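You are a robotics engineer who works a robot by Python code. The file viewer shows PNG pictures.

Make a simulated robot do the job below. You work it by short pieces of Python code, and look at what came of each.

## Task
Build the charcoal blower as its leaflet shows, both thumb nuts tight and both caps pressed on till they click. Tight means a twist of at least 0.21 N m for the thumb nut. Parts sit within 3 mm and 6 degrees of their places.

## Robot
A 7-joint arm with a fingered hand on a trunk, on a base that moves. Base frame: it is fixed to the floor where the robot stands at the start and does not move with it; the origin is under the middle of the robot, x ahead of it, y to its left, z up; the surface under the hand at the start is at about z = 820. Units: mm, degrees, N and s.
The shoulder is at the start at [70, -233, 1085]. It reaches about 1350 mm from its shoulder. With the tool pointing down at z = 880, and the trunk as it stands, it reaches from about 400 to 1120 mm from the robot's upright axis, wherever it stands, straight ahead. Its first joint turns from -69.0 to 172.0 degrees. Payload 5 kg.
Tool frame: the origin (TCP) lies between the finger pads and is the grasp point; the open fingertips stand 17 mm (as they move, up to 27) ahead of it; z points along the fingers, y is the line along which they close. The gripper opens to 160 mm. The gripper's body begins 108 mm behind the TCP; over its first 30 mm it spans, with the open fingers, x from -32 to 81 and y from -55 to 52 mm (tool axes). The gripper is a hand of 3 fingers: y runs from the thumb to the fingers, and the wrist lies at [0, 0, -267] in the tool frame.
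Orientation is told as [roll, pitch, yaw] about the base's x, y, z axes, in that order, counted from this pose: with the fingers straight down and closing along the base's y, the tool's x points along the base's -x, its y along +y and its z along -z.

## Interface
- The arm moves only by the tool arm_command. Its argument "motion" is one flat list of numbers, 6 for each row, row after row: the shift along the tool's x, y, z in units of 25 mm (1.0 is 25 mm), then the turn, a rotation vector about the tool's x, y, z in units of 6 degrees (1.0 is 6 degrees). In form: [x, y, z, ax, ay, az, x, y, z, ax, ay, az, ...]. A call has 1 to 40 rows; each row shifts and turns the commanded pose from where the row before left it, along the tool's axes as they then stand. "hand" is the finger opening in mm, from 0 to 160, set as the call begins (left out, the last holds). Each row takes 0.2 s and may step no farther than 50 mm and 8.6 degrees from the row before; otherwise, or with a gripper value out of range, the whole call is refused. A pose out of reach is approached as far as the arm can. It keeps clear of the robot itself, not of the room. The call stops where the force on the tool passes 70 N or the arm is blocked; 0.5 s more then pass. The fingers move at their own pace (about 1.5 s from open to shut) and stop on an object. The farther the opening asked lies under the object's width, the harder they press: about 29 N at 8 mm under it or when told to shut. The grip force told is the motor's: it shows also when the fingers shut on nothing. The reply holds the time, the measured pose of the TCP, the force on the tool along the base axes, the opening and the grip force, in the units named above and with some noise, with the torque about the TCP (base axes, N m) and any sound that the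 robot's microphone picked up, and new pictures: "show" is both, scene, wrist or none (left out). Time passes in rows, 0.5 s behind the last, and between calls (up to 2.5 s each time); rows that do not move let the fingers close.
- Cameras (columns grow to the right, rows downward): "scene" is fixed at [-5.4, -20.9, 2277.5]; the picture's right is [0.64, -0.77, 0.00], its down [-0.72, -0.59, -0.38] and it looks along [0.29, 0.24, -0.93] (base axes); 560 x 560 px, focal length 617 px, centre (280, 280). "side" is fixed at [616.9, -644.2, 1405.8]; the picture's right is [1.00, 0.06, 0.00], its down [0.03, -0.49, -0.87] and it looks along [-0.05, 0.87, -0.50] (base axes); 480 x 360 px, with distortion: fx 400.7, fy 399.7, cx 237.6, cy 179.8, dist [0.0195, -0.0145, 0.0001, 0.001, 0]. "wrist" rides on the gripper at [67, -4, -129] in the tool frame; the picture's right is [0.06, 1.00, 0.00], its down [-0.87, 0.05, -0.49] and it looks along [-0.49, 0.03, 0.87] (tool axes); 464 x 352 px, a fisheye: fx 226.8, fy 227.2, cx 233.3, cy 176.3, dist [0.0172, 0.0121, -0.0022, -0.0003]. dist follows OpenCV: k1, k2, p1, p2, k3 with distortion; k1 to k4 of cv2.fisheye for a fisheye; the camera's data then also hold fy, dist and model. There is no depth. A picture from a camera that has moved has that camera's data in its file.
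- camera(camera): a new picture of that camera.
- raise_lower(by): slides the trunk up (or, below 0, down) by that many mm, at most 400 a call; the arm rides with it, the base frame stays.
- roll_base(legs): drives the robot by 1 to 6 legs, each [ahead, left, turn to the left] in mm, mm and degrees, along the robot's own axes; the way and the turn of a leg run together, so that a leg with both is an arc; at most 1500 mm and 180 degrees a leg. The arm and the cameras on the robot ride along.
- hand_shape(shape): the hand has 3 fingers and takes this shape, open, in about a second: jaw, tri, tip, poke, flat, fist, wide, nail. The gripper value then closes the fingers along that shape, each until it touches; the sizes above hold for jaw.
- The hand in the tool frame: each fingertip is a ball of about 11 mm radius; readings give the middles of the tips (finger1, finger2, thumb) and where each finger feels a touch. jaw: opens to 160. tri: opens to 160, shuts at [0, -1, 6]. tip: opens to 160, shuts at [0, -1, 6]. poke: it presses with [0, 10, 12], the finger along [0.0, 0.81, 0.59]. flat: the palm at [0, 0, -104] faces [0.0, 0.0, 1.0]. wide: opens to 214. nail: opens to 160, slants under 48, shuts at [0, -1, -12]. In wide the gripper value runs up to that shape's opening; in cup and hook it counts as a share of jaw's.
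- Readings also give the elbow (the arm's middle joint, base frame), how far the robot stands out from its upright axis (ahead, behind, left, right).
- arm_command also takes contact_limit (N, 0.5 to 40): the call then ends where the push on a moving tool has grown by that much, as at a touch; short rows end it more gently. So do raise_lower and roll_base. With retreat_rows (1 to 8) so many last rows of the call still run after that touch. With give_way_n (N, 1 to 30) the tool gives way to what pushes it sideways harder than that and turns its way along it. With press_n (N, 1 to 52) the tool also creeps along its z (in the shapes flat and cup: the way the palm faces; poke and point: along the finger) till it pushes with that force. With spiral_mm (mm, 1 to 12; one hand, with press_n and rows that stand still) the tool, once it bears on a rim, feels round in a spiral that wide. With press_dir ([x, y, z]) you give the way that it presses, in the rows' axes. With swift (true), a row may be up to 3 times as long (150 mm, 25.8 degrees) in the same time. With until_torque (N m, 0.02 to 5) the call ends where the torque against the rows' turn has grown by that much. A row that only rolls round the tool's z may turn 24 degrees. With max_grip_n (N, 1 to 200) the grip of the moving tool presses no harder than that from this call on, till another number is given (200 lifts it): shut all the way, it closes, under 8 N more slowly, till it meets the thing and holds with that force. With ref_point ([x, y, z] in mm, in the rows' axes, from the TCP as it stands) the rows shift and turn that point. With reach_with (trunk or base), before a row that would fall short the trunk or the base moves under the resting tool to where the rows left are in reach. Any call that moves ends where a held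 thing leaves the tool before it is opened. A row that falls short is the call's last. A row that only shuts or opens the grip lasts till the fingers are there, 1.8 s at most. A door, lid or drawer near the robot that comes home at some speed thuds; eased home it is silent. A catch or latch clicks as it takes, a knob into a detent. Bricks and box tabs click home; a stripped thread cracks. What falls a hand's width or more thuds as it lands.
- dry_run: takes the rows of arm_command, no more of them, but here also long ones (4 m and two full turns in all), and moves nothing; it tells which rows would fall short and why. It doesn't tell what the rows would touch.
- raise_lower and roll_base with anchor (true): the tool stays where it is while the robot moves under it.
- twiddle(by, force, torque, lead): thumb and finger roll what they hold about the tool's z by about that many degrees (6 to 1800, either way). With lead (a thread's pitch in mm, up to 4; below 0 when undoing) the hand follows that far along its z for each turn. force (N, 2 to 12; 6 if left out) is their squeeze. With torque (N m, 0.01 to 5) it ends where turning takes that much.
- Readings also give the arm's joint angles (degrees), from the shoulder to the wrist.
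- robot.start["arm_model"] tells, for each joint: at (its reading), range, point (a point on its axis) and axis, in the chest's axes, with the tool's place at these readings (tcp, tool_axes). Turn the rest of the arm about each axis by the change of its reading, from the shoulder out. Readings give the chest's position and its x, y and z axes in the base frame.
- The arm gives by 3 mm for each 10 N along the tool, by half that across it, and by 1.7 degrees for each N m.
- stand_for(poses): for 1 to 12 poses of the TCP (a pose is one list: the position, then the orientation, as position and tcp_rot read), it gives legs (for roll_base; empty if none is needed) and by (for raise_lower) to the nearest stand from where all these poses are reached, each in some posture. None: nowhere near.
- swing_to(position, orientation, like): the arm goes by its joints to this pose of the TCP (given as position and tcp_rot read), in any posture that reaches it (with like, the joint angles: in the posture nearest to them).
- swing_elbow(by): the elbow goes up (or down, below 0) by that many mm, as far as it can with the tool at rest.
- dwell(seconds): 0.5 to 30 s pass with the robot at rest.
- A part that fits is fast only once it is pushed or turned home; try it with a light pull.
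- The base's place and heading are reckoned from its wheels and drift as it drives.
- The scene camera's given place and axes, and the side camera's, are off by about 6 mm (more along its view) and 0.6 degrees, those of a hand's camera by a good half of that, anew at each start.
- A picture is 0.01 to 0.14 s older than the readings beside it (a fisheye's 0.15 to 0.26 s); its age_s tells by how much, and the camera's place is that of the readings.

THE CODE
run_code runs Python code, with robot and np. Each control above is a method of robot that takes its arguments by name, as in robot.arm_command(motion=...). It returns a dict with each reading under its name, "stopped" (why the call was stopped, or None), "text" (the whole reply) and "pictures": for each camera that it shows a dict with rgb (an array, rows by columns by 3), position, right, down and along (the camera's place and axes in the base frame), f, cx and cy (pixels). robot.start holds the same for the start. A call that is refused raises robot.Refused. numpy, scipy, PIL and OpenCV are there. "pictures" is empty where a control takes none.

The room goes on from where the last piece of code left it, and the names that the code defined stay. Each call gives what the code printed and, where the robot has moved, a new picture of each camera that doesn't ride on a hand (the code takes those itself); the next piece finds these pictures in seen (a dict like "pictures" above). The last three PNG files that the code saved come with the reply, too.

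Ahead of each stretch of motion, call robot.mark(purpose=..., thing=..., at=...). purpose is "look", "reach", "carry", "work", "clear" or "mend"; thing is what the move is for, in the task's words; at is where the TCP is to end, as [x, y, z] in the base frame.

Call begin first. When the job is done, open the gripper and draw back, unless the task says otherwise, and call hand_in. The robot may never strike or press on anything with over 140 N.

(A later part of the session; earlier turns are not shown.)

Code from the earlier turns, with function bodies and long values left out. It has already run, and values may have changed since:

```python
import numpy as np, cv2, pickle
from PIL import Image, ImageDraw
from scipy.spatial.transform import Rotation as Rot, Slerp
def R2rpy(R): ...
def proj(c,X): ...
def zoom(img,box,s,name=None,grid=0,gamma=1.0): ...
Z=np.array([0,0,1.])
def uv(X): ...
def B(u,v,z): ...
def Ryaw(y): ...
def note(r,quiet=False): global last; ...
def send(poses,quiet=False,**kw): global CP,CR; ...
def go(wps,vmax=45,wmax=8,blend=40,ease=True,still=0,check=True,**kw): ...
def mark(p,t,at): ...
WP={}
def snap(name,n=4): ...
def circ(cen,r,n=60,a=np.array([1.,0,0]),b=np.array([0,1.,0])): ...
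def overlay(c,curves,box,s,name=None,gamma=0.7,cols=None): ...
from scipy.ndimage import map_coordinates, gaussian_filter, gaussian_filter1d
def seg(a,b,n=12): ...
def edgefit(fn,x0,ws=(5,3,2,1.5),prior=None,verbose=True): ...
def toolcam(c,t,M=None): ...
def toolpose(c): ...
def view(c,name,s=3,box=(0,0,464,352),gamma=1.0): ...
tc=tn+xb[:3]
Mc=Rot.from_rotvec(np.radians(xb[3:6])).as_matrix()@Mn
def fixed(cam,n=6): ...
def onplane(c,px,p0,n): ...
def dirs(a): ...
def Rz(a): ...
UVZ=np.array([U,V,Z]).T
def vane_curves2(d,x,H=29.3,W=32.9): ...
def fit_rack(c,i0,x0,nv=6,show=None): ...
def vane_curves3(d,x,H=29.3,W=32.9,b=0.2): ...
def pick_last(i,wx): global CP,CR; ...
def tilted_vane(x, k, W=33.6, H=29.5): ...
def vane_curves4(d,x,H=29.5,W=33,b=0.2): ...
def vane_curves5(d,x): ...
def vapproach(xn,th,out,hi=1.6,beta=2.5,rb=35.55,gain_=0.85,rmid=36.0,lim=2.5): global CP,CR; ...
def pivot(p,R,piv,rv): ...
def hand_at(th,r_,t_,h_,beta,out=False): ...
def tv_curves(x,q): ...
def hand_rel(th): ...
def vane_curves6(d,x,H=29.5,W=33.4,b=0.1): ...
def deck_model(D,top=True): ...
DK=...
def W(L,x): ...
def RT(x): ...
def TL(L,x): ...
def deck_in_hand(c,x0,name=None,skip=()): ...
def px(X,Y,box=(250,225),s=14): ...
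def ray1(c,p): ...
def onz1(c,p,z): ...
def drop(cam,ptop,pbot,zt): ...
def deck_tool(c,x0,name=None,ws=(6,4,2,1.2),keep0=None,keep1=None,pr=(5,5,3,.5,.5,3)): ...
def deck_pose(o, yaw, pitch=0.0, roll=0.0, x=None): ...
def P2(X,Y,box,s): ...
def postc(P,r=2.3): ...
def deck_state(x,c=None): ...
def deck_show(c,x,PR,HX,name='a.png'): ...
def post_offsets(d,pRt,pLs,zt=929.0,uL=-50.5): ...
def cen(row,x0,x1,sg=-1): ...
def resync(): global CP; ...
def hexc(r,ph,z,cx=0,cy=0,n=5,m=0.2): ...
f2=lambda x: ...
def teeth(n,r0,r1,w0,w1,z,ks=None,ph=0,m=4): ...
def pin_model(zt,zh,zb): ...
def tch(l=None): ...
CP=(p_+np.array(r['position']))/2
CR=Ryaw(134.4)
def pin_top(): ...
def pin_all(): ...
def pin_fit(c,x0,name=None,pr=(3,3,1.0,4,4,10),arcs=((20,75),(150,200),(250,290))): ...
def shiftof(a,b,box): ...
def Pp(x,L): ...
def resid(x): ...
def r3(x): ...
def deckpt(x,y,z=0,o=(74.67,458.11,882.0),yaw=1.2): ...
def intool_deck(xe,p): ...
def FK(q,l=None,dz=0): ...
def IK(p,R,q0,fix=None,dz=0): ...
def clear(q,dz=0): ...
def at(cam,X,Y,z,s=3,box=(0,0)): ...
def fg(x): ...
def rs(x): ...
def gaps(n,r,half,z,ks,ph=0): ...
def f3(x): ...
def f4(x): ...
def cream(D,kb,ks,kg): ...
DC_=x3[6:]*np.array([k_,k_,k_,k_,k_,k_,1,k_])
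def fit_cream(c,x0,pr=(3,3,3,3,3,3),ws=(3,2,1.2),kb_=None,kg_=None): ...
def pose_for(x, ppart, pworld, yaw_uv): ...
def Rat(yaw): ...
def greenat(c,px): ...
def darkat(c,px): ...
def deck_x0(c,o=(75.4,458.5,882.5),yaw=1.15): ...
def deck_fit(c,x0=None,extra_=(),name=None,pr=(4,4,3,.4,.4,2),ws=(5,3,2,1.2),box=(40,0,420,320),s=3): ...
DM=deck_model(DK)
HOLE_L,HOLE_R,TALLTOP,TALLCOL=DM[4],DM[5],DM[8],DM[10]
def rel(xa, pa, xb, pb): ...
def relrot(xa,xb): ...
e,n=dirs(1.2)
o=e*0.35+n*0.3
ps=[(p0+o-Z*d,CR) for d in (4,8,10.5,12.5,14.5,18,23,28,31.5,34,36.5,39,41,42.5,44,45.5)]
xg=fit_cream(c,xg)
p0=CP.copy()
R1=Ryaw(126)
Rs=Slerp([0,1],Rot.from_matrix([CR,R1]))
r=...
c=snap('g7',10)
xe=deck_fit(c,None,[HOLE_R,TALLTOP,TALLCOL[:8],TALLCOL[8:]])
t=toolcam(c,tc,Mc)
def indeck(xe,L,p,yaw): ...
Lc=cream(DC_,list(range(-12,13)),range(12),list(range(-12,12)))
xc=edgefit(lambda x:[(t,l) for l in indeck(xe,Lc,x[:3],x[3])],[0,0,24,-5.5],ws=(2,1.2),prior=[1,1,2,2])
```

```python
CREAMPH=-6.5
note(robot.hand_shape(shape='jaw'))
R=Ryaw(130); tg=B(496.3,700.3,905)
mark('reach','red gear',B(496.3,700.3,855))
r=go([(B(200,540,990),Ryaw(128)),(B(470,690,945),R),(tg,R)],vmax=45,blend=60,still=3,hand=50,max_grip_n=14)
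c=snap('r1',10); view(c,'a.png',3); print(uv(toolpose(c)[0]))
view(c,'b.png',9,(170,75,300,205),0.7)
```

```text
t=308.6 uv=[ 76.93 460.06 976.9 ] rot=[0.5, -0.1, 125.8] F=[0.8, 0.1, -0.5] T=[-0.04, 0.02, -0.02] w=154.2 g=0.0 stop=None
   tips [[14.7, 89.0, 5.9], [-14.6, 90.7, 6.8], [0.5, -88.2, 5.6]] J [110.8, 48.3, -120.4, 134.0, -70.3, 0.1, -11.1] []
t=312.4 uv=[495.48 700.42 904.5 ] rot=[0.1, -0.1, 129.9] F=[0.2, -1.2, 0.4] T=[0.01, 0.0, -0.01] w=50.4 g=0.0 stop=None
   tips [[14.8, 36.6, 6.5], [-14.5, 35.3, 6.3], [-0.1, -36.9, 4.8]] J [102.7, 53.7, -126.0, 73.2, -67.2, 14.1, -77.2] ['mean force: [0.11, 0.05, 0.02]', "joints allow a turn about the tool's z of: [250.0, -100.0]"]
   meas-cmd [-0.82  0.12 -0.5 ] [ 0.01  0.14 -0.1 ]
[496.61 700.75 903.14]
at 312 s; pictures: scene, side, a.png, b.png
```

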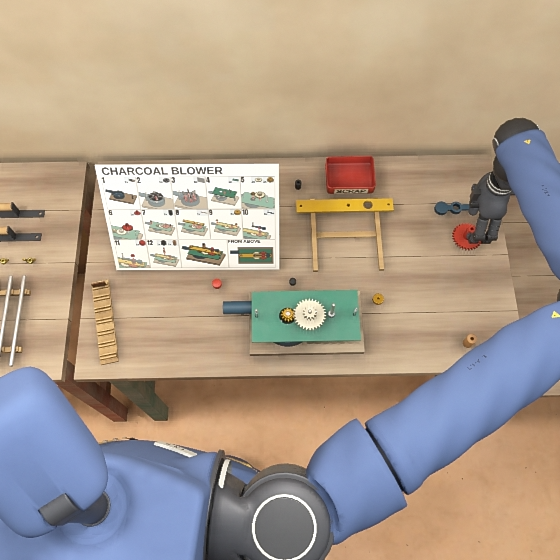

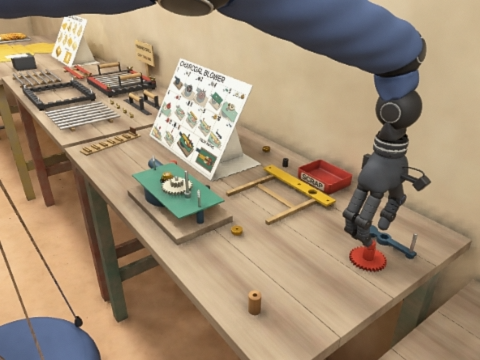

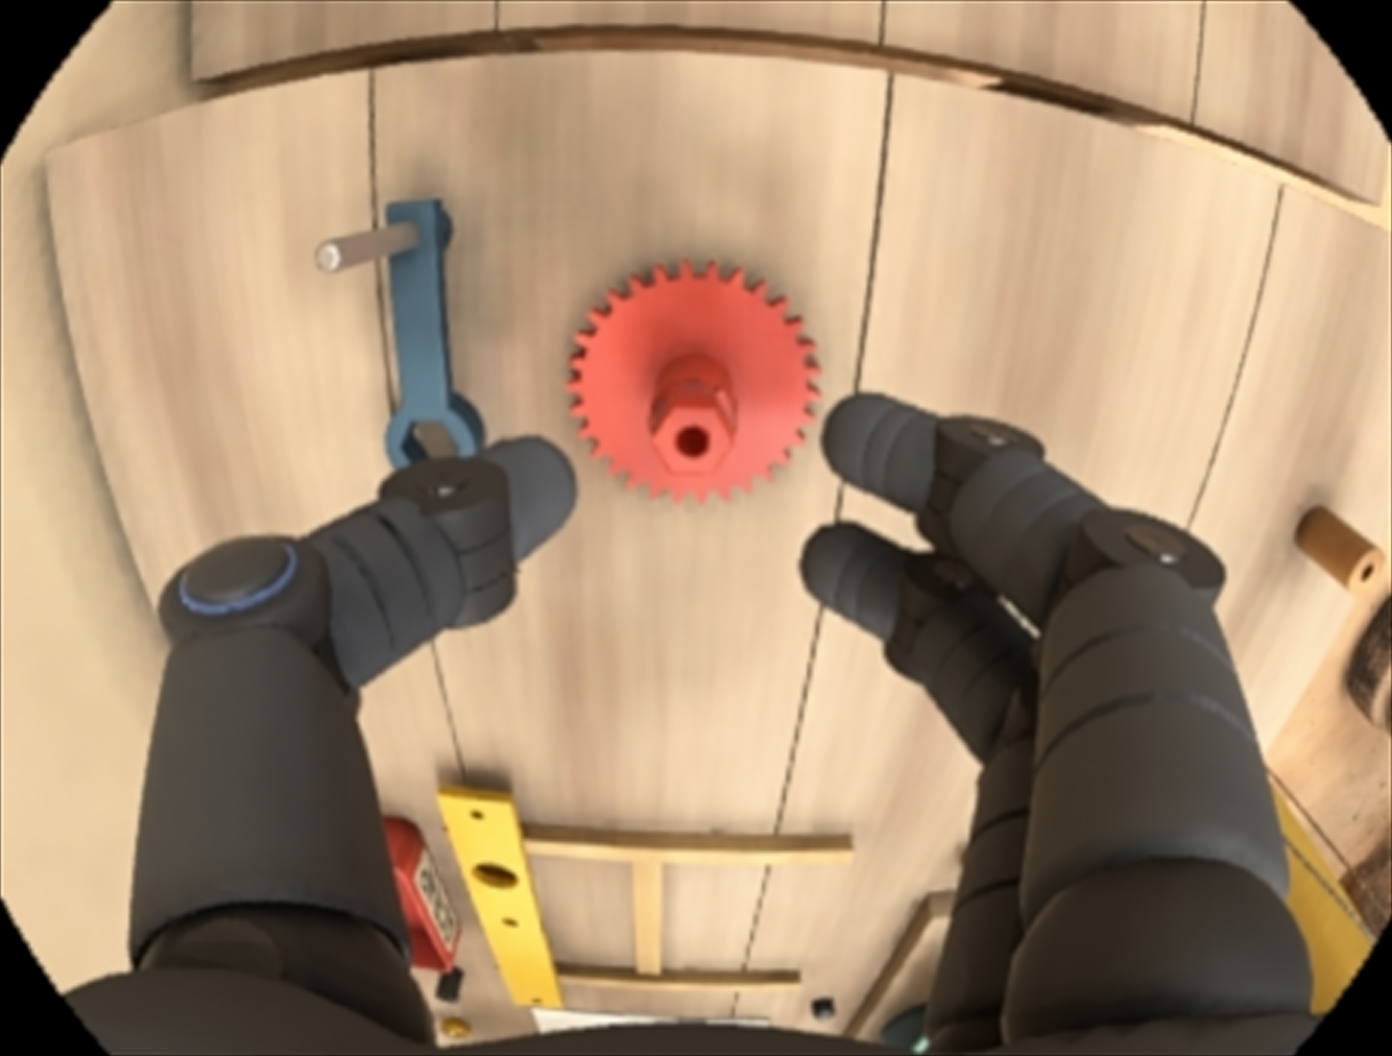

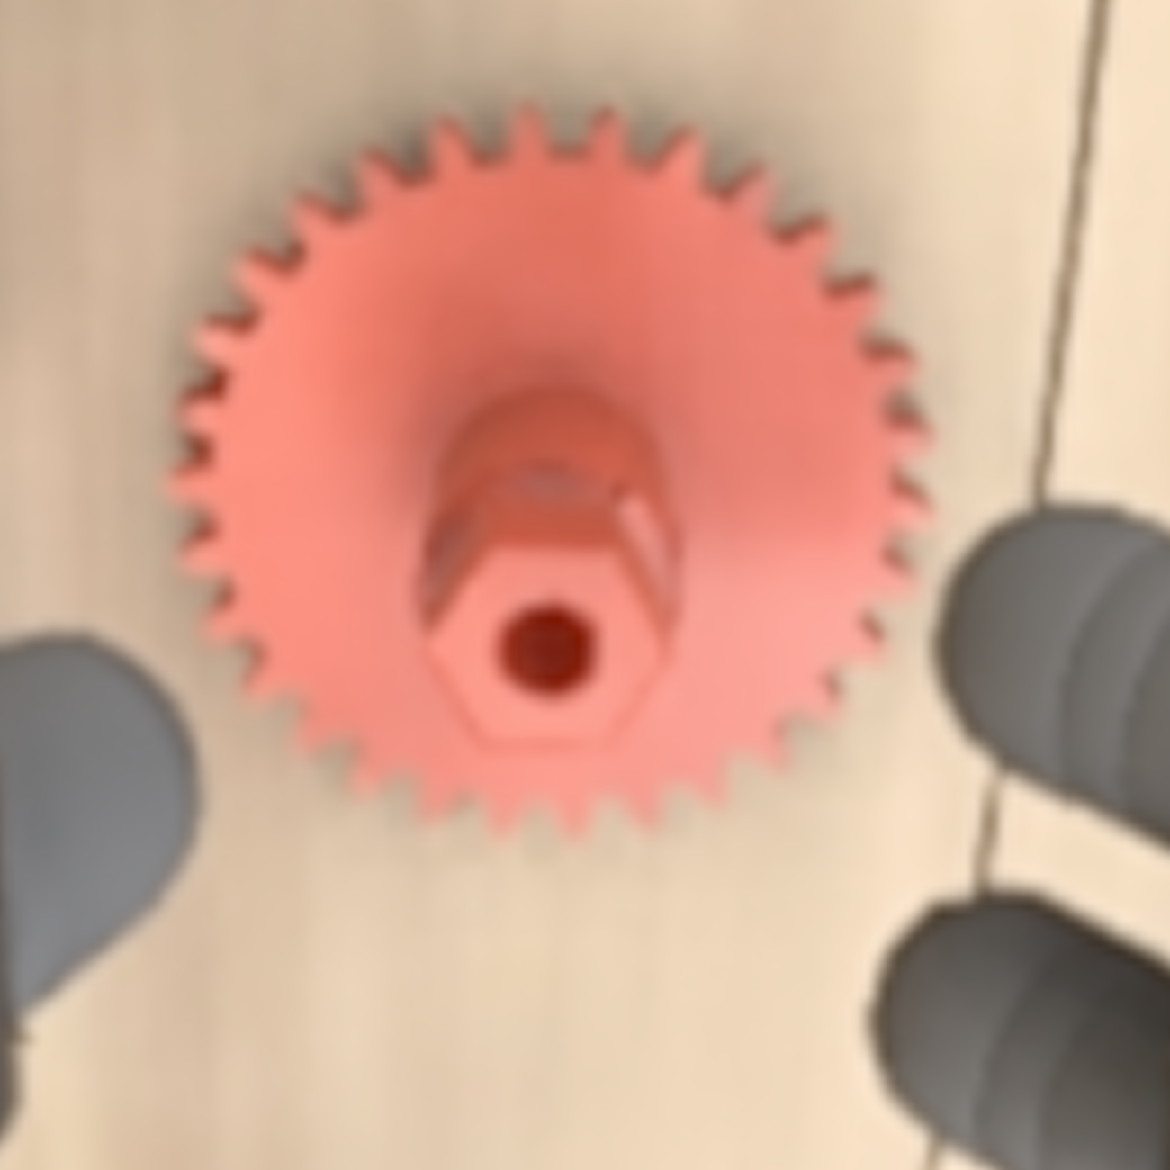

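```python
t=toolcam(c,tc,Mc)
def red(D,kb,kg,hexk=range(6)):
    H=hexc(D[3],D[4],0); return teeth(30,35.7,38.6,D[0],D[1],-D[2],kb,0,3)+gaps(30,34.375,1.3,-D[2],kg)+[H[k] for k in hexk]+[circ([0,0,0],D[5],24)]
bx=(170,75,300,205)
p_=onplane(t,P2(549,652,bx,9),np.array([0,0,36.5]),np.array([0,0,1.])); print(p_)
def f(x): return [(t,l) for l in TL(red(x[6:],range(30),range(30)),x[:6])]
xr_=edgefit(f,np.r_[p_,0,0,3,1.8,1,38,10.5,30,4.1],ws=(3,2,1.2),prior=[3,3,3,.1,.1,4,.5,.5,3,1,5,.5])
DR_=xr_[6:]; xr=xr_[:6]
print('top',uv(CP+CR@xr[:3]),'cam-pose',uv(toolpose(c)[0]+CR@xr[:3]))
overlay(t,TL(red(DR_,range(30),range(30))+[circ([0,0,-15],11.5),circ([0,0,-DR_[2]],11.5)],xr),bx,9,'a.png',.7);
view(c,'b.png',10,(90,55,190,175),0.7)
```

```text
[-0.09  0.22 36.5 ]
fit [ 0.68  0.01 35.59  0.08  0.06  4.95  1.78  1.15 40.61  9.75 34.14  3.78] sd [0.1  0.05 0.31 0.07 0.12 0.05 0.04 0.05 0.32 0.07 1.6  0.06] n 331 med|r| 0.14
top [496.98 700.3  869.41] cam-pose [497.29 700.75 867.55]
at 312 s; pictures: a.png, b.png
```

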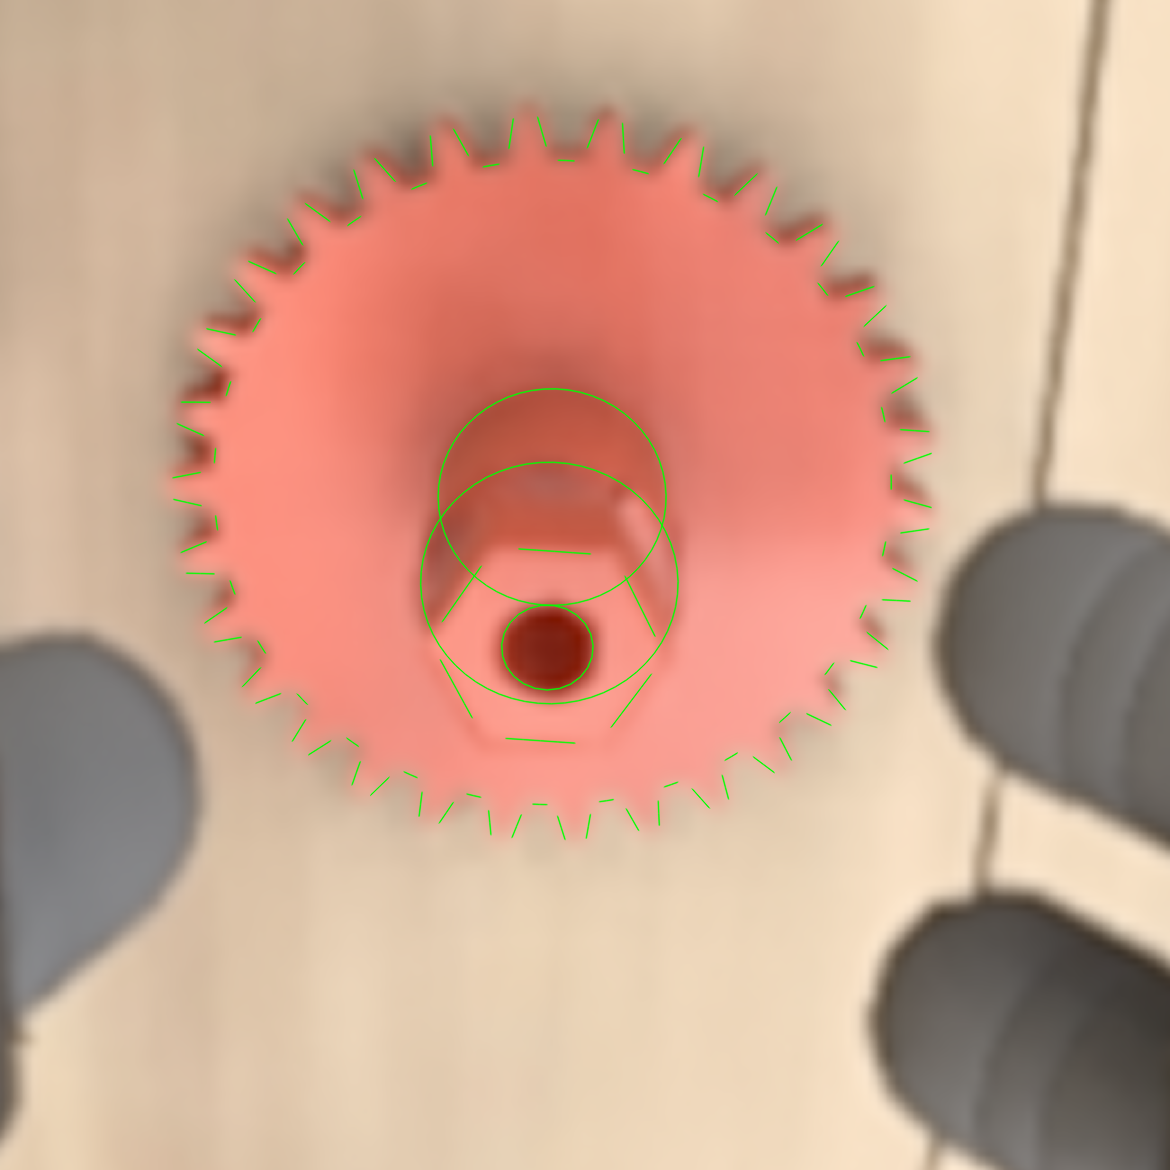

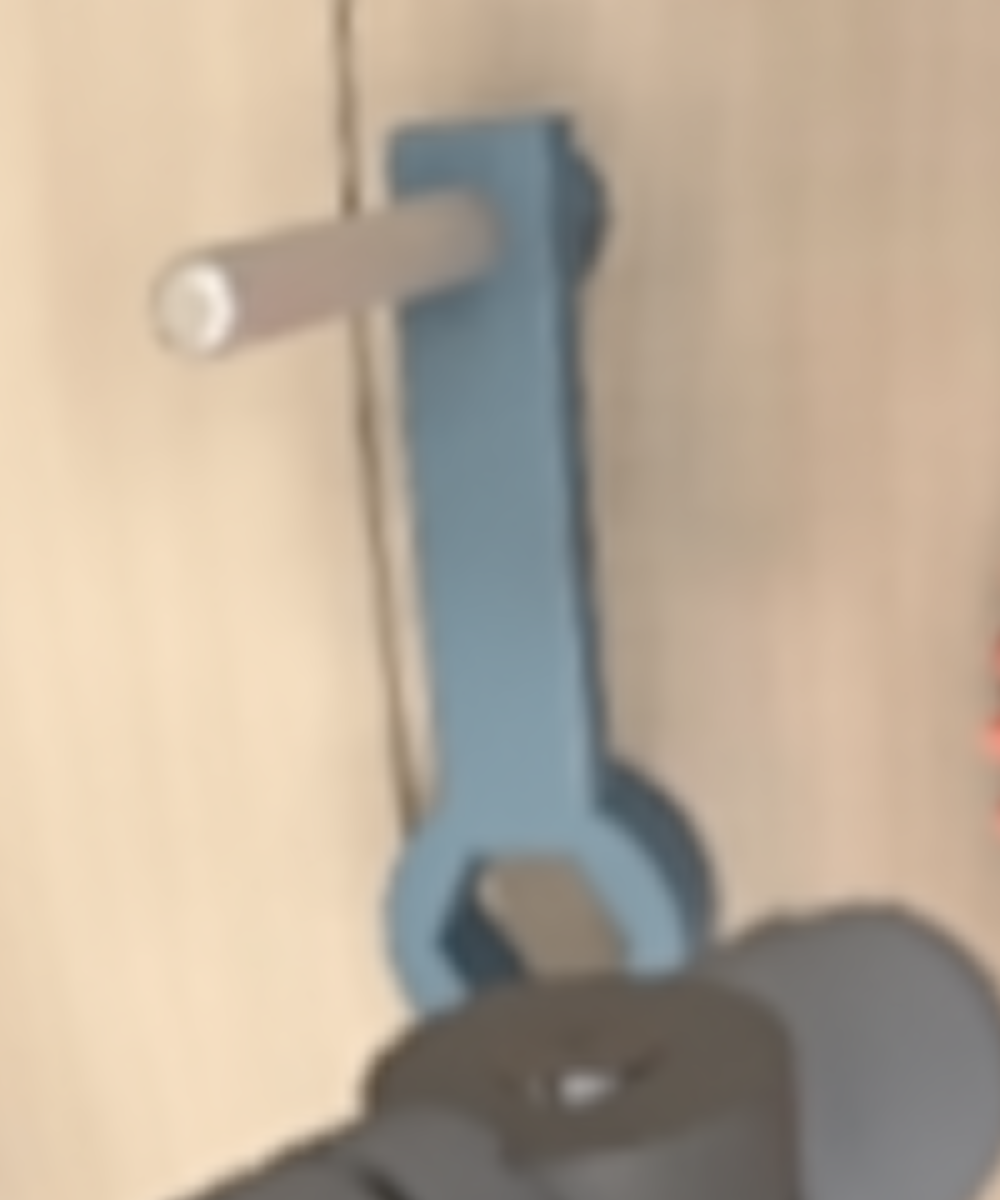

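```python
top=CP+CR@xr[:3]
R=Ryaw(130); R=Rot.from_rotvec(np.radians(-2.5)*R[:,0]).as_matrix()@R
tg=top-Z*21-R@np.array([0,2.4,5.8]); print(uv(tg))
mark('reach','red gear',tg)
r=go([(tg+Z*25,R),(tg,R)],vmax=16,wmax=3,blend=8,still=1,hand=34)
r=send([(CP,CR)]*2,hand=0); tch()
mark('carry','red gear',B(127.6,459.6,928))
p0=CP.copy(); r=send([(p0+Z*d,CR) for d in (2,7,15,23,26,26,26)]); tch()
c=snap('r2',10); view(c,'a.png',8,(150,80,320,230))
```

```text
[496.96 702.95 854.1 ]
t=314.0 uv=[495.81 702.09 854.7 ] rot=[2.6, -0.1, 130.1] F=[0.2, 0.9, 1.2] T=[-0.01, 0.0, -0.02] w=34.3 g=0.1 stop=None
   tips [[14.7, 27.9, 7.2], [-15.1, 26.8, 6.0], [0.1, -28.0, 4.3]] J [97.9, 50.7, -126.2, 68.3, -65.9, 15.7, -78.3] ["joints allow a turn about the tool's z of: [260.0, -100.0]"]
   meas-cmd [-1.14 -0.86  0.6 ] [0.01 0.14 0.1 ]
t=315.5 uv=[496.04 701.9  854.4 ] rot=[2.7, -0.2, 130.0] F=[0.4, -1.0, 0.0] T=[-0.03, 0.0, 0.04] w=12.6 g=13.7 stop=None
   tips [[14.4, 16.0, 5.6], [-15.1, 15.8, 5.8], [-0.2, -17.4, 4.1]] J [97.9, 50.7, -126.2, 68.3, -65.9, 15.7, -78.3] ['mean force: [-0.02, -0.2, -0.01]', 'touch: [[8.8, 10.3, 5.7], [-9.4, 10.3, 4.9], [-0.3, -7.2, 5.7]]', "joints allow a turn about the tool's z of: [260.0, -100.0]"]
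   meas-cmd [-0.91 -1.05  0.3 ] [0.02 0.28 0.  ]
 | at [8.8, 10.3, 5.7] d[-5.6, -5.7, 0.1] r8.0 el1 | at [-9.4, 10.3, 4.9] d[5.7, -5.5, -0.9] r8.0 el-6 | at [-0.3, -7.2, 5.7] d[-0.1, 10.2, 1.6] r10.3 el9
t=317.0 uv=[496.85 701.62 880.  ] rot=[2.6, -0.1, 130.0] F=[0.0, 0.5, -1.3] T=[0.01, 0.0, 0.0] w=12.3 g=13.4 stop=None
   tips [[14.4, 16.0, 5.6], [-15.1, 15.8, 5.8], [-0.2, -17.4, 4.1]] J [99.9, 51.2, -125.9, 69.1, -67.9, 15.8, -78.6] ['mean force: [-0.1, 0.0, -0.15]', 'touch: [[8.1, 9.9, 6.1], [-8.6, 10.3, 5.5], [-0.1, -6.0, 4.8]]', "joints allow a turn about the tool's z of: [260.0, -100.0]"]
   meas-cmd [-0.1  -1.32 -0.1 ] [0.01 0.14 0.  ]
 | at [8.1, 9.9, 6.1] d[-6.3, -6.1, 0.5] r8.8 el3 | at [-8.6, 10.3, 5.5] d[6.5, -5.5, -0.3] r8.5 el-2 | at [-0.1, -6.0, 4.8] d[0.1, 11.4, 0.7] r11.4 el4
at 317 s; pictures: scene, side, a.png
```

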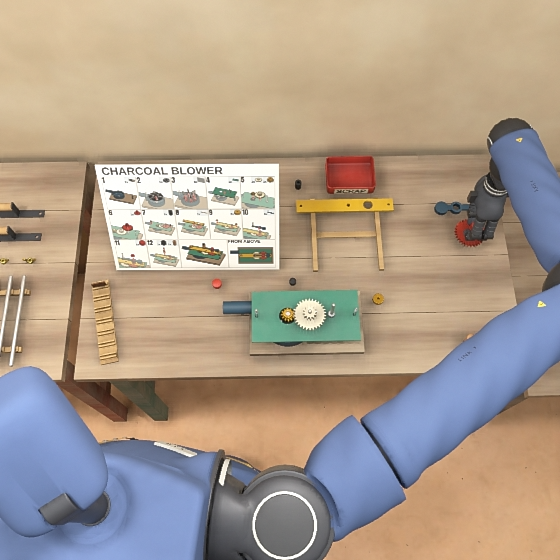

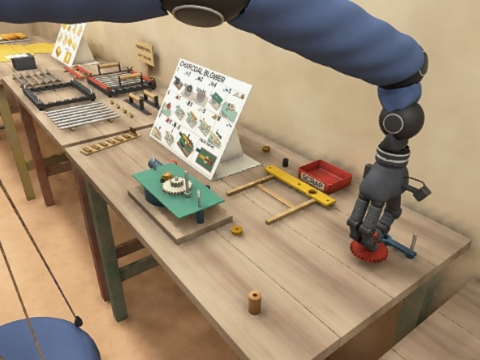

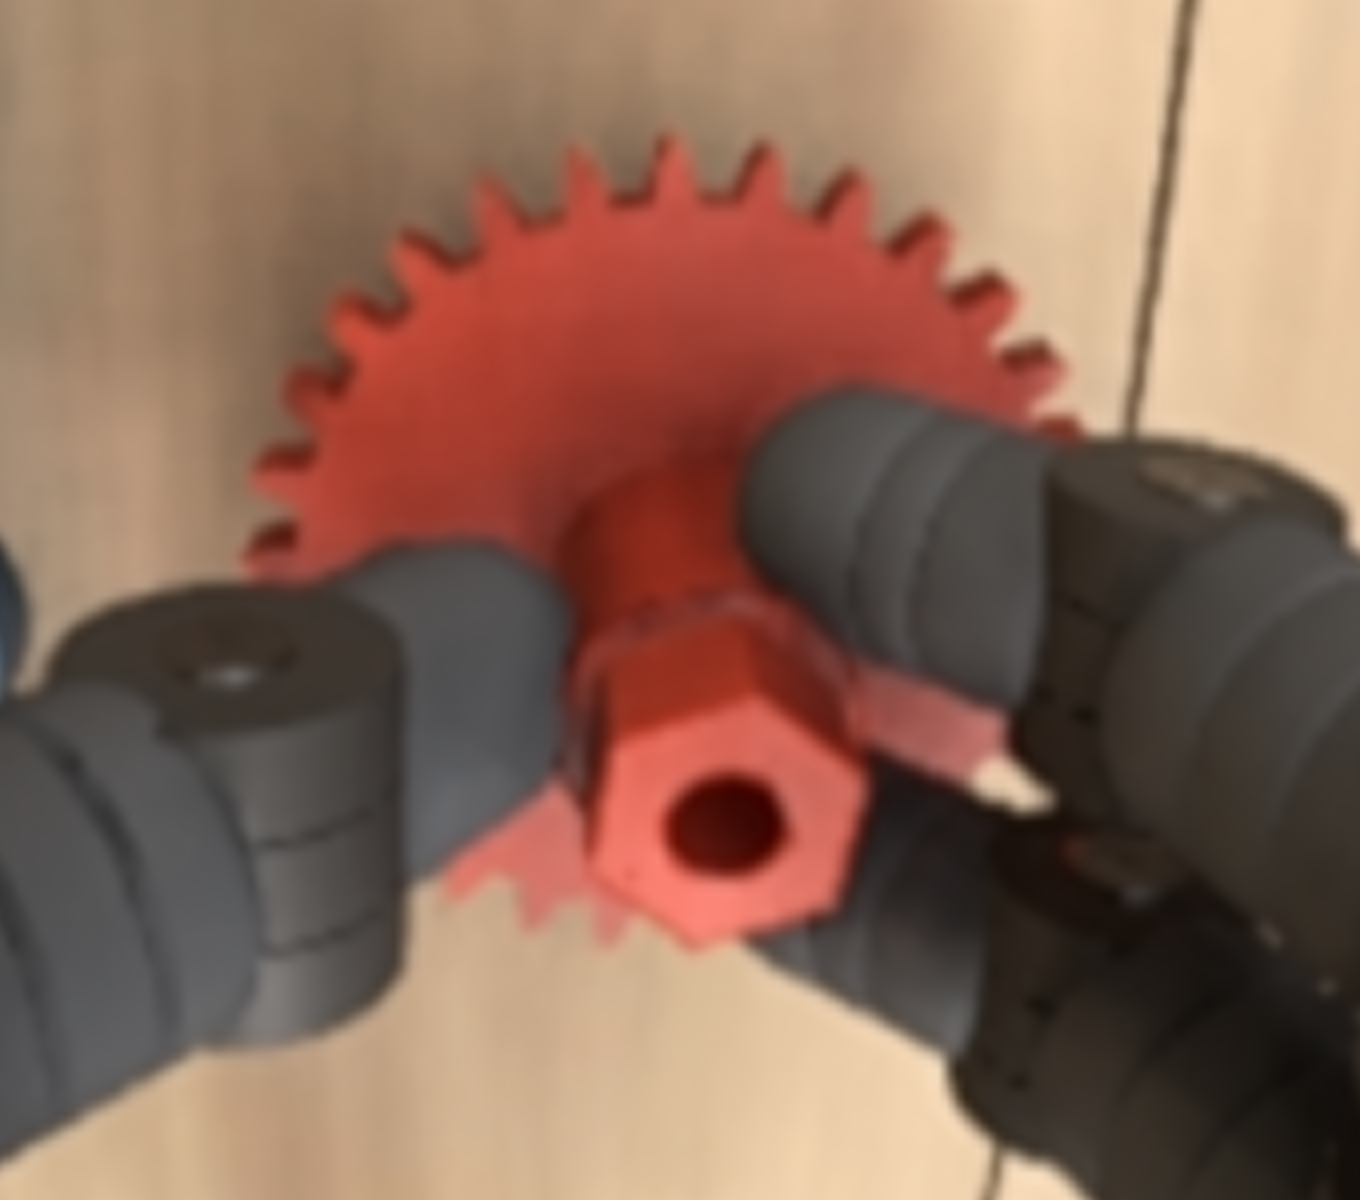

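```python
t=toolcam(c,tc,Mc); bx=(150,80,320,230)
DR_[4]=36; DR_[3]=9.9
p_=onplane(t,P2(727,825,bx,8),np.array([0,0,-15]),np.array([0,0,1.])); print(p_)
kbr=list(range(-6,6))+[11,12,13]; kgr=list(range(-6,5))+[11,12]
def fit_red(c,x0,pr=(3,3,3,3,3,3),ws=(3,2,1.2),kb_=None,kg_=None):
    t=toolcam(c,tc,Mc)
    return edgefit(lambda x:[(t,l) for l in TL(red(DR_,kbr if kb_ is None else kb_,kgr if kg_ is None else kg_),x)],x0,ws=ws,prior=list(pr))
xr=fit_red(c,np.r_[p_,4,0,-16],ws=(4,3,2,1.2))
overlay(t,TL(red(DR_,kbr,kgr),xr),bx,8,'a.png',.7);
print(RT(xr)@np.array([0,0,-48.])+xr[:3], RT(xr)@np.array([0,0,-21.])+xr[:3])
```

```text
[  0.02   6.23 -15.  ]
fit [ -0.63   6.21 -13.99   3.9    1.05 -16.5 ] sd [0.1  0.06 0.18 0.1  0.11 0.06] n 183 med|r| 0.20
[-0.23  2.87 33.89] [-0.46  4.75  6.95]
at 317 s; pictures: a.png
```

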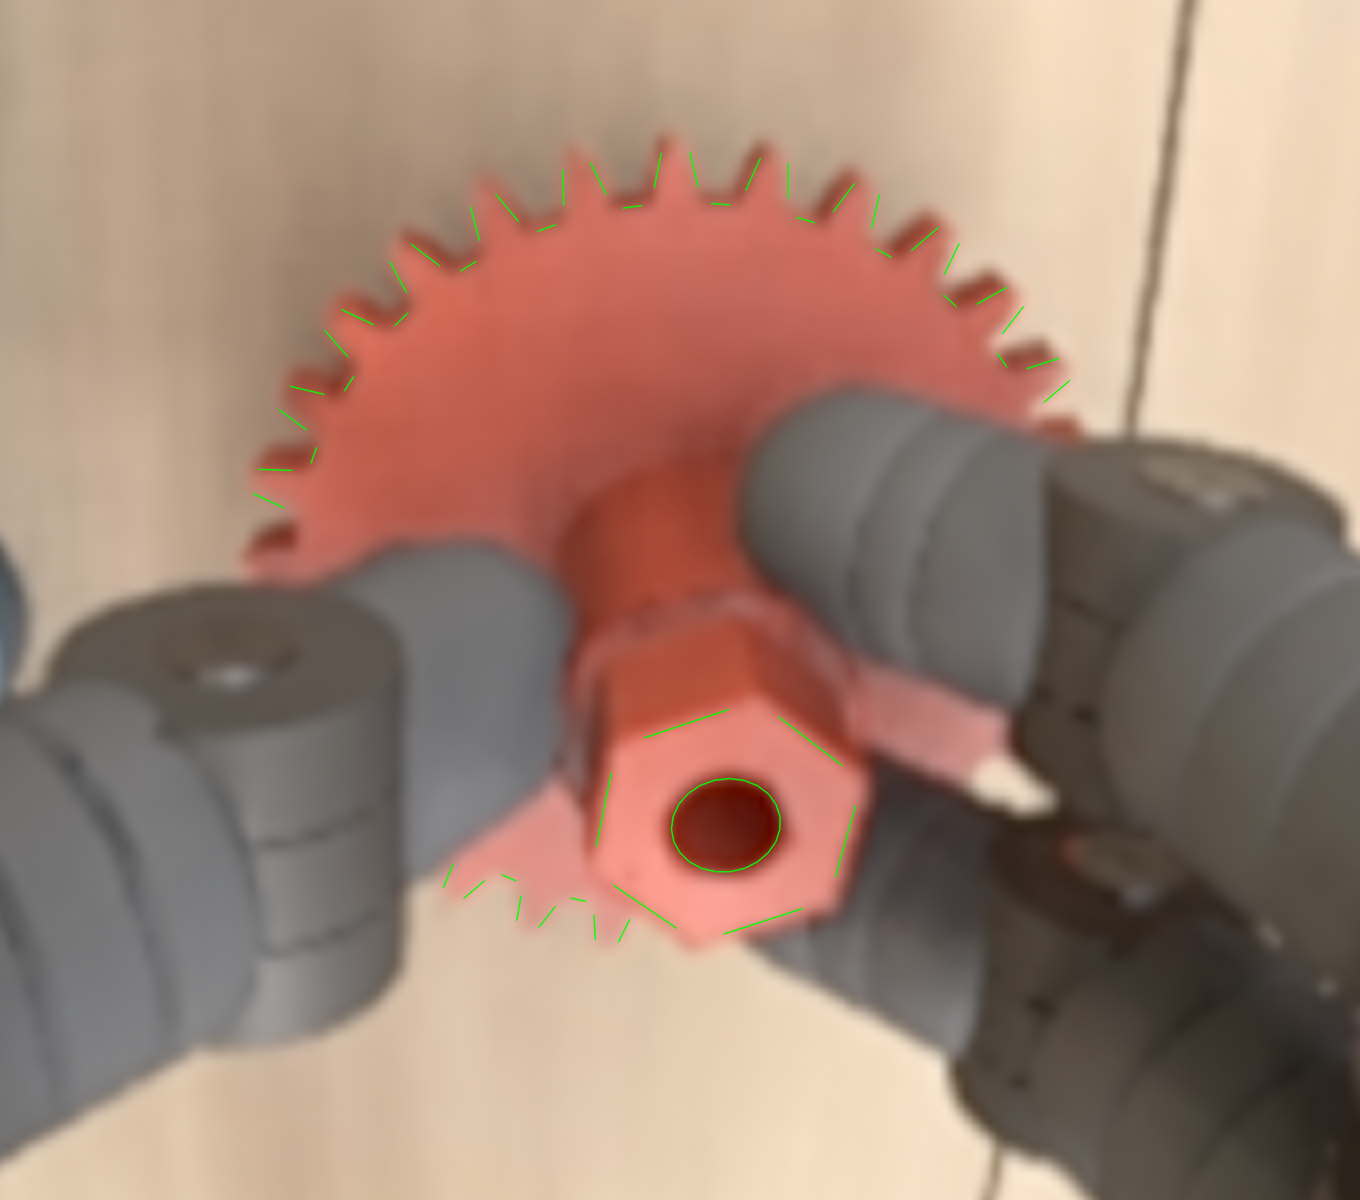

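```python
DO_=(75.4,458.9,882.5)
tg,R=pose_for(xr,[0,0,-48],deckpt(52.3,0,71.8+10,o=DO_),-7.0); print(uv(tg),R2rpy(R))
mark('carry','red gear',tg-Z*70)
r=go([(B(480,685,950),Rat(126)),(B(200,515,1012),Rat(108)),(tg+Z*10,R),(tg,R)],vmax=40,blend=45,still=3); tch()
c=snap('r3',10)
xr=fit_red(c,xr); xe=deck_fit(c,None,[HOLE_R],'a.png')
print(rel(xr,[0,0,-48],xe,[52.3,0,71.8]),relrot(xr,xe))
```

```text
[130.24 464.58 997.9 ] [  3.99  -0.48 105.91]
t=320.9 uv=[129.05 462.51 997.3 ] rot=[4.1, -0.6, 105.9] F=[0.3, 0.5, -1.3] T=[-0.03, 0.02, 0.0] w=12.2 g=13.5 stop=None
   tips [[14.5, 14.8, 6.0], [-15.1, 15.8, 5.8], [-0.2, -17.4, 4.1]] J [113.5, 54.8, -120.7, 130.6, -72.6, 6.9, -0.5] ['mean force: [0.08, 0.11, -0.94]', 'touch: [[9.5, 9.7, 5.8], [-10.4, 9.8, 5.6], [-0.6, -7.2, 5.4]]', "joints allow a turn about the tool's z of: [170.0, -170.0]"]
   meas-cmd [-1.19 -2.06 -0.6 ] [ 0.09  0.14 -0.01]
 | at [9.5, 9.7, 5.8] d[-5.0, -5.1, -0.2] r7.1 el-2 | at [-10.4, 9.8, 5.6] d[4.7, -6.0, -0.2] r7.6 el-2 | at [-0.6, -7.2, 5.4] d[-0.4, 10.2, 1.3] r10.3 el7
fit [  0.98   6.09 -17.     3.76   1.4  -16.61] sd [0.11 0.05 0.19 0.1  0.11 0.08] n 187 med|r| 0.28
fit [-46.71  17.39 116.9    4.7    1.25 -24.65] sd [0.08 0.13 0.2  0.52 0.12 0.04] n 127 med|r| 0.06
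deck origin [ 76.36 460.23 882.89] yaw 1.14
[ -1.05   0.58 -12.51] [-1.08 -0.26 -8.02]
at 321 s; pictures: scene, side, a.png
```

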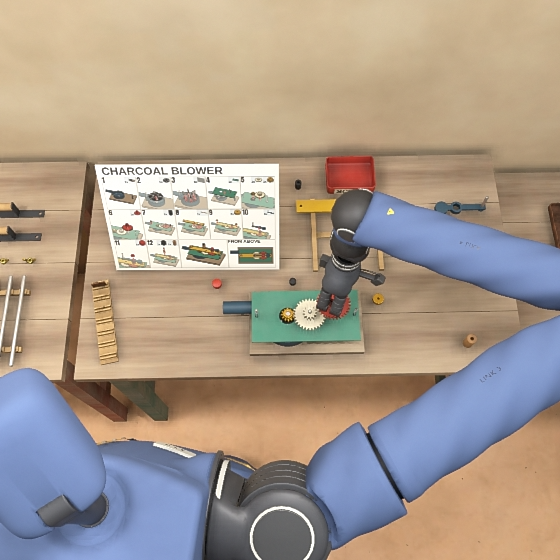

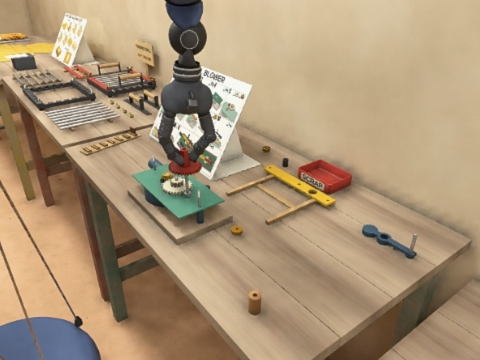

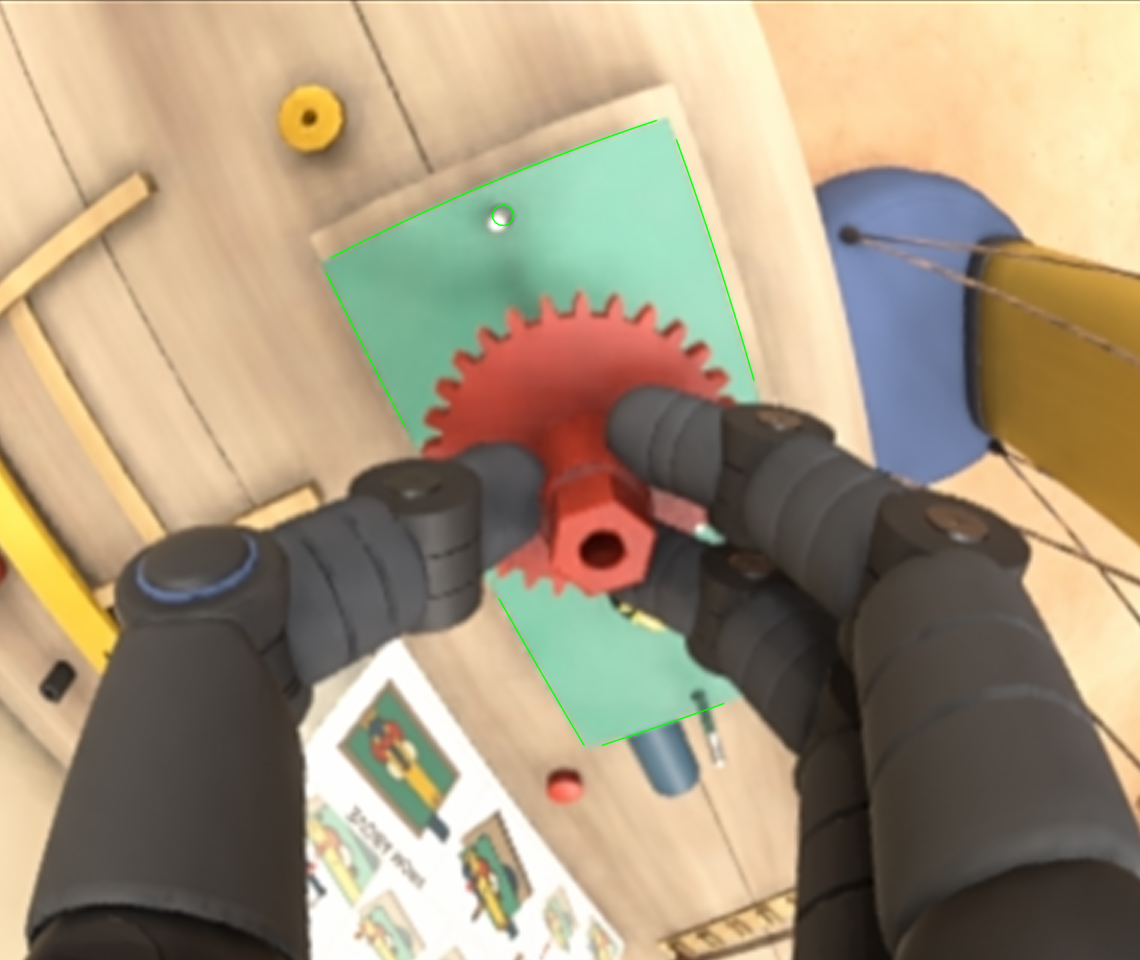

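```python
print(shiftof(WP['r2'],c,(228,170,254,196)), shiftof(WP['r2'],c,(190,95,280,125)))
xr=np.array([-0.63,6.21,-13.99,3.9,1.05,-16.5])
for pr in ((4,4,3,.01,.01,2),(4,4,3,.1,.1,2)):
    xe=deck_fit(c,None,[],None,pr=pr); print(rel(xr,[0,0,-48],xe,[52.3,0,71.8]),relrot(xr,xe))
t=toolcam(c,tc,Mc)
overlay(t,TL([circ([106.9,0,45.5],2.3),circ([106.9,0,0],3.5),circ([-126.1,0,45.5],2.3)],xe),(190,55,225,90),25,'a.png',1.5);
D_=fixed('side',10); Image.fromarray(zoom(D_['rgb'],(155,140,215,215),14,gamma=0.8)).save('c.png')
```

```text
[-0.15  0.08] [-0.34  0.18]
fit [-46.82  17.19 116.53   3.83   1.33 -24.68] sd [0.06 0.06 0.16 0.01 0.01 0.04] n 108 med|r| 0.09
deck origin [ 76.35 460.49 883.25] yaw 1.19
[ 0.98  1.55 -9.25] [ 0.   -0.   -8.19]
fit [-46.83  17.2  116.5    3.82   1.35 -24.68] sd [0.06 0.06 0.16 0.1  0.07 0.04] n 108 med|r| 0.09
deck origin [ 76.34 460.48 883.27] yaw 1.18
[ 0.95  1.56 -9.21] [ 0.01  0.01 -8.19]
at 321 s; pictures: a.png, c.png
```

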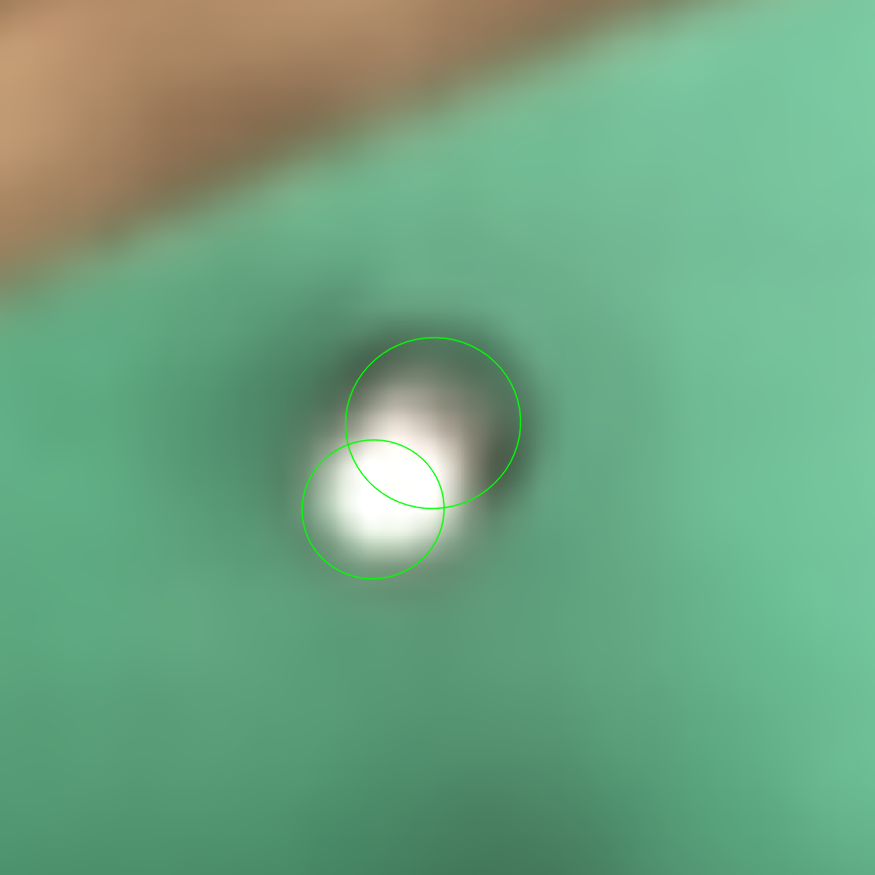

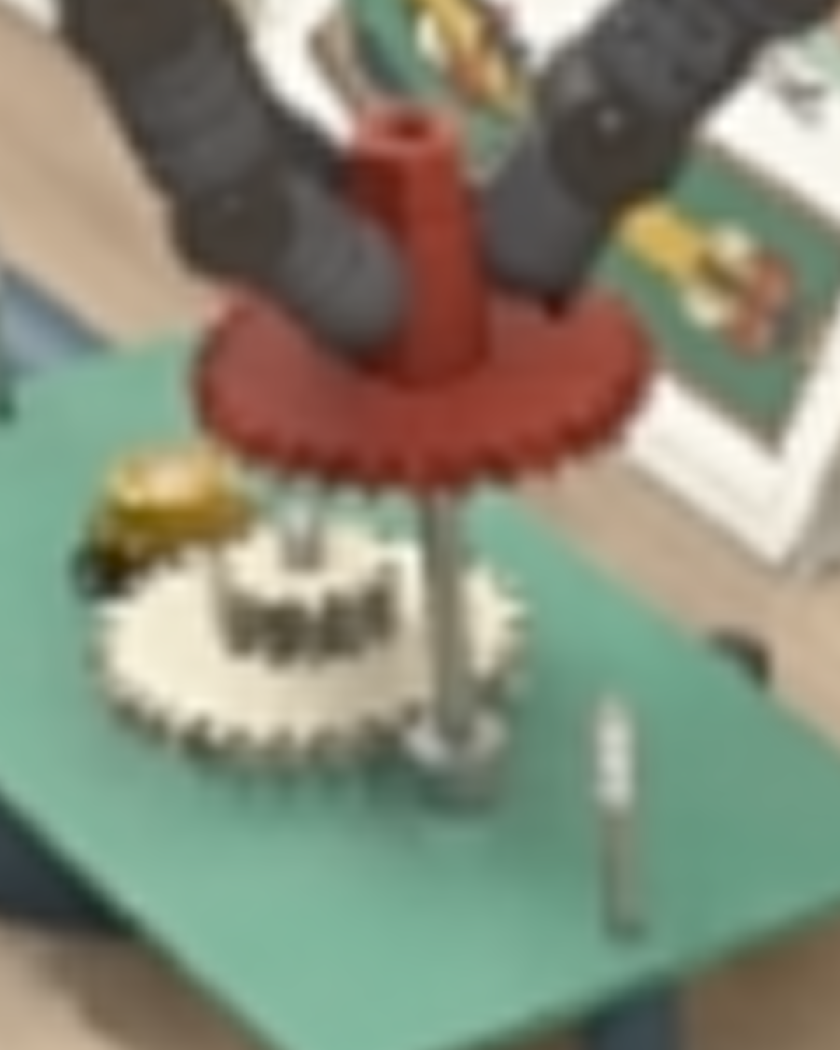

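```python
mark('work','red gear',CP-Z*69)
p0=CP.copy(); e,n=dirs(1.2); o=e*0.7+n*1.0
r=send([(p0+o*f-Z*d,CR) for f,d in ((.7,3),(1,6),(1,7),(1,7),(1,7))])
c=snap('r4',10); print(shiftof(WP['r2'],c,(228,170,254,196)))
xe=deck_fit(c,None,[],None,pr=(4,4,3,.1,.1,2)); d_=rel(xr,[0,0,-48],xe,[52.3,0,71.8]); print(d_,relrot(xr,xe))
```

```text
t=322.0 uv=[129.77 464.64 990.6 ] rot=[4.1, -0.5, 105.9] F=[0.4, -0.2, -1.8] T=[0.0, -0.01, -0.01] w=12.3 g=14.1 stop=None
   tips [[14.5, 14.8, 6.0], [-15.1, 15.8, 5.8], [-0.2, -17.4, 4.1]] J [112.8, 54.7, -120.9, 130.2, -72.3, 6.3, -0.8] ['mean force: [0.23, 0.32, -1.02]', 'touch: [[8.5, 10.2, 5.0], [-8.8, 9.3, 4.1], [0.2, -8.5, 4.8]]', "joints allow a turn about the tool's z of: [170.0, -170.0]"]
   meas-cmd [-1.15 -0.95 -0.3 ] [-0.01  0.11 -0.01]
[-0.79  0.17]
fit [-46.89  19.61 109.95   3.82   1.32 -24.65] sd [0.06 0.06 0.15 0.1  0.06 0.04] n 113 med|r| 0.09
deck origin [ 76.23 459.71 882.98] yaw 1.15
[ 0.16 -0.24 -2.53] [ 0.02 -0.01 -8.16]
at 322 s; pictures: scene, side
```

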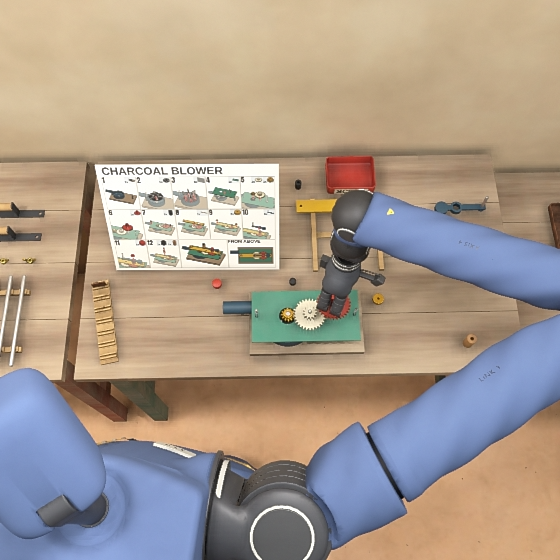

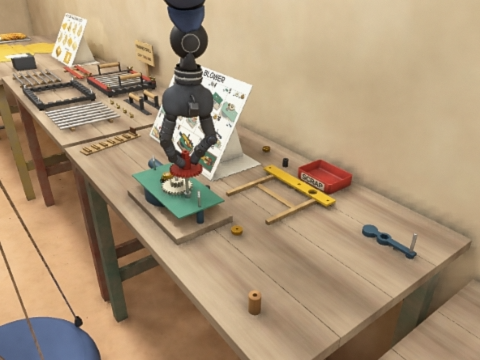

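```python
p0=CP.copy()
ds=[1.5,3,5,8,13,18,23,28,33,38,43,47,50,53,56,58.5,60.5,62,63.5,65]
r=send([(p0-Z*d,CR) for d in ds],contact_limit=4); tch()
if r['stopped']: resync()
c=snap('r5',10); print(uv(CP),p0[2]-CP[2])
xr2=fit_red(c,xr,pr=(2,2,.3,2,2,3)); xe=deck_fit(c,None,[],'a.png',pr=(4,4,3,.1,.1,2)); print(rel(xr2,[0,0,-48],xe,[52.3,0,12.2]),relrot(xr2,xe))
```

```text
t=326.4 uv=[130.1  464.11 930.6 ] rot=[4.1, -0.6, 105.9] F=[-0.7, 0.2, 0.2] T=[0.02, -0.01, 0.0] w=11.8 g=13.5 stop=stopped in row 20: the force on the tool changed by as much as was asked; the commanded pose now lies on the row's line, as far along as the tool got
   tips [[14.5, 14.8, 6.0], [-15.1, 15.8, 5.8], [-0.4, -15.7, 4.5]] J [107.1, 53.9, -122.9, 128.3, -68.8, 0.4, -2.3] ['touch: [[9.8, 10.6, 5.6], [-9.3, 9.8, 5.1], [-0.3, -6.8, 4.4]]', "joints allow a turn about the tool's z of: [170.0, -170.0]", "stopped in row 20: the force on the tool changed by as much as was asked; the commanded pose now lies on the row's line, as far along as the tool got"]
   meas-cmd [-0.82 -1.48  4.7 ] [ 0.09  0.14 -0.01]
 | at [9.8, 10.6, 5.6] d[-4.7, -4.2, -0.4] r6.3 el-4 | at [-9.3, 9.8, 5.1] d[5.8, -6.0, -0.7] r8.4 el-5 | at [-0.3, -6.8, 4.4] d[0.1, 8.9, -0.1] r8.9 el-1
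[130.92 465.59 929.95] 60.94793273029802
fit [ -0.87   6.8  -13.81   4.76   1.84 -16.62] sd [0.1  0.06 0.16 0.11 0.13 0.08] n 183 med|r| 0.12
fit [-47.44  23.86  49.91   3.82   1.36 -24.64] sd [0.05 0.06 0.11 0.1  0.06 0.03] n 106 med|r| 0.03
deck origin [ 76.17 459.67 882.22] yaw 1.14
[-0.28 -0.35 -1.78] [ 0.7  -0.92 -8.  ]
at 326 s; pictures: scene, side, a.png
```

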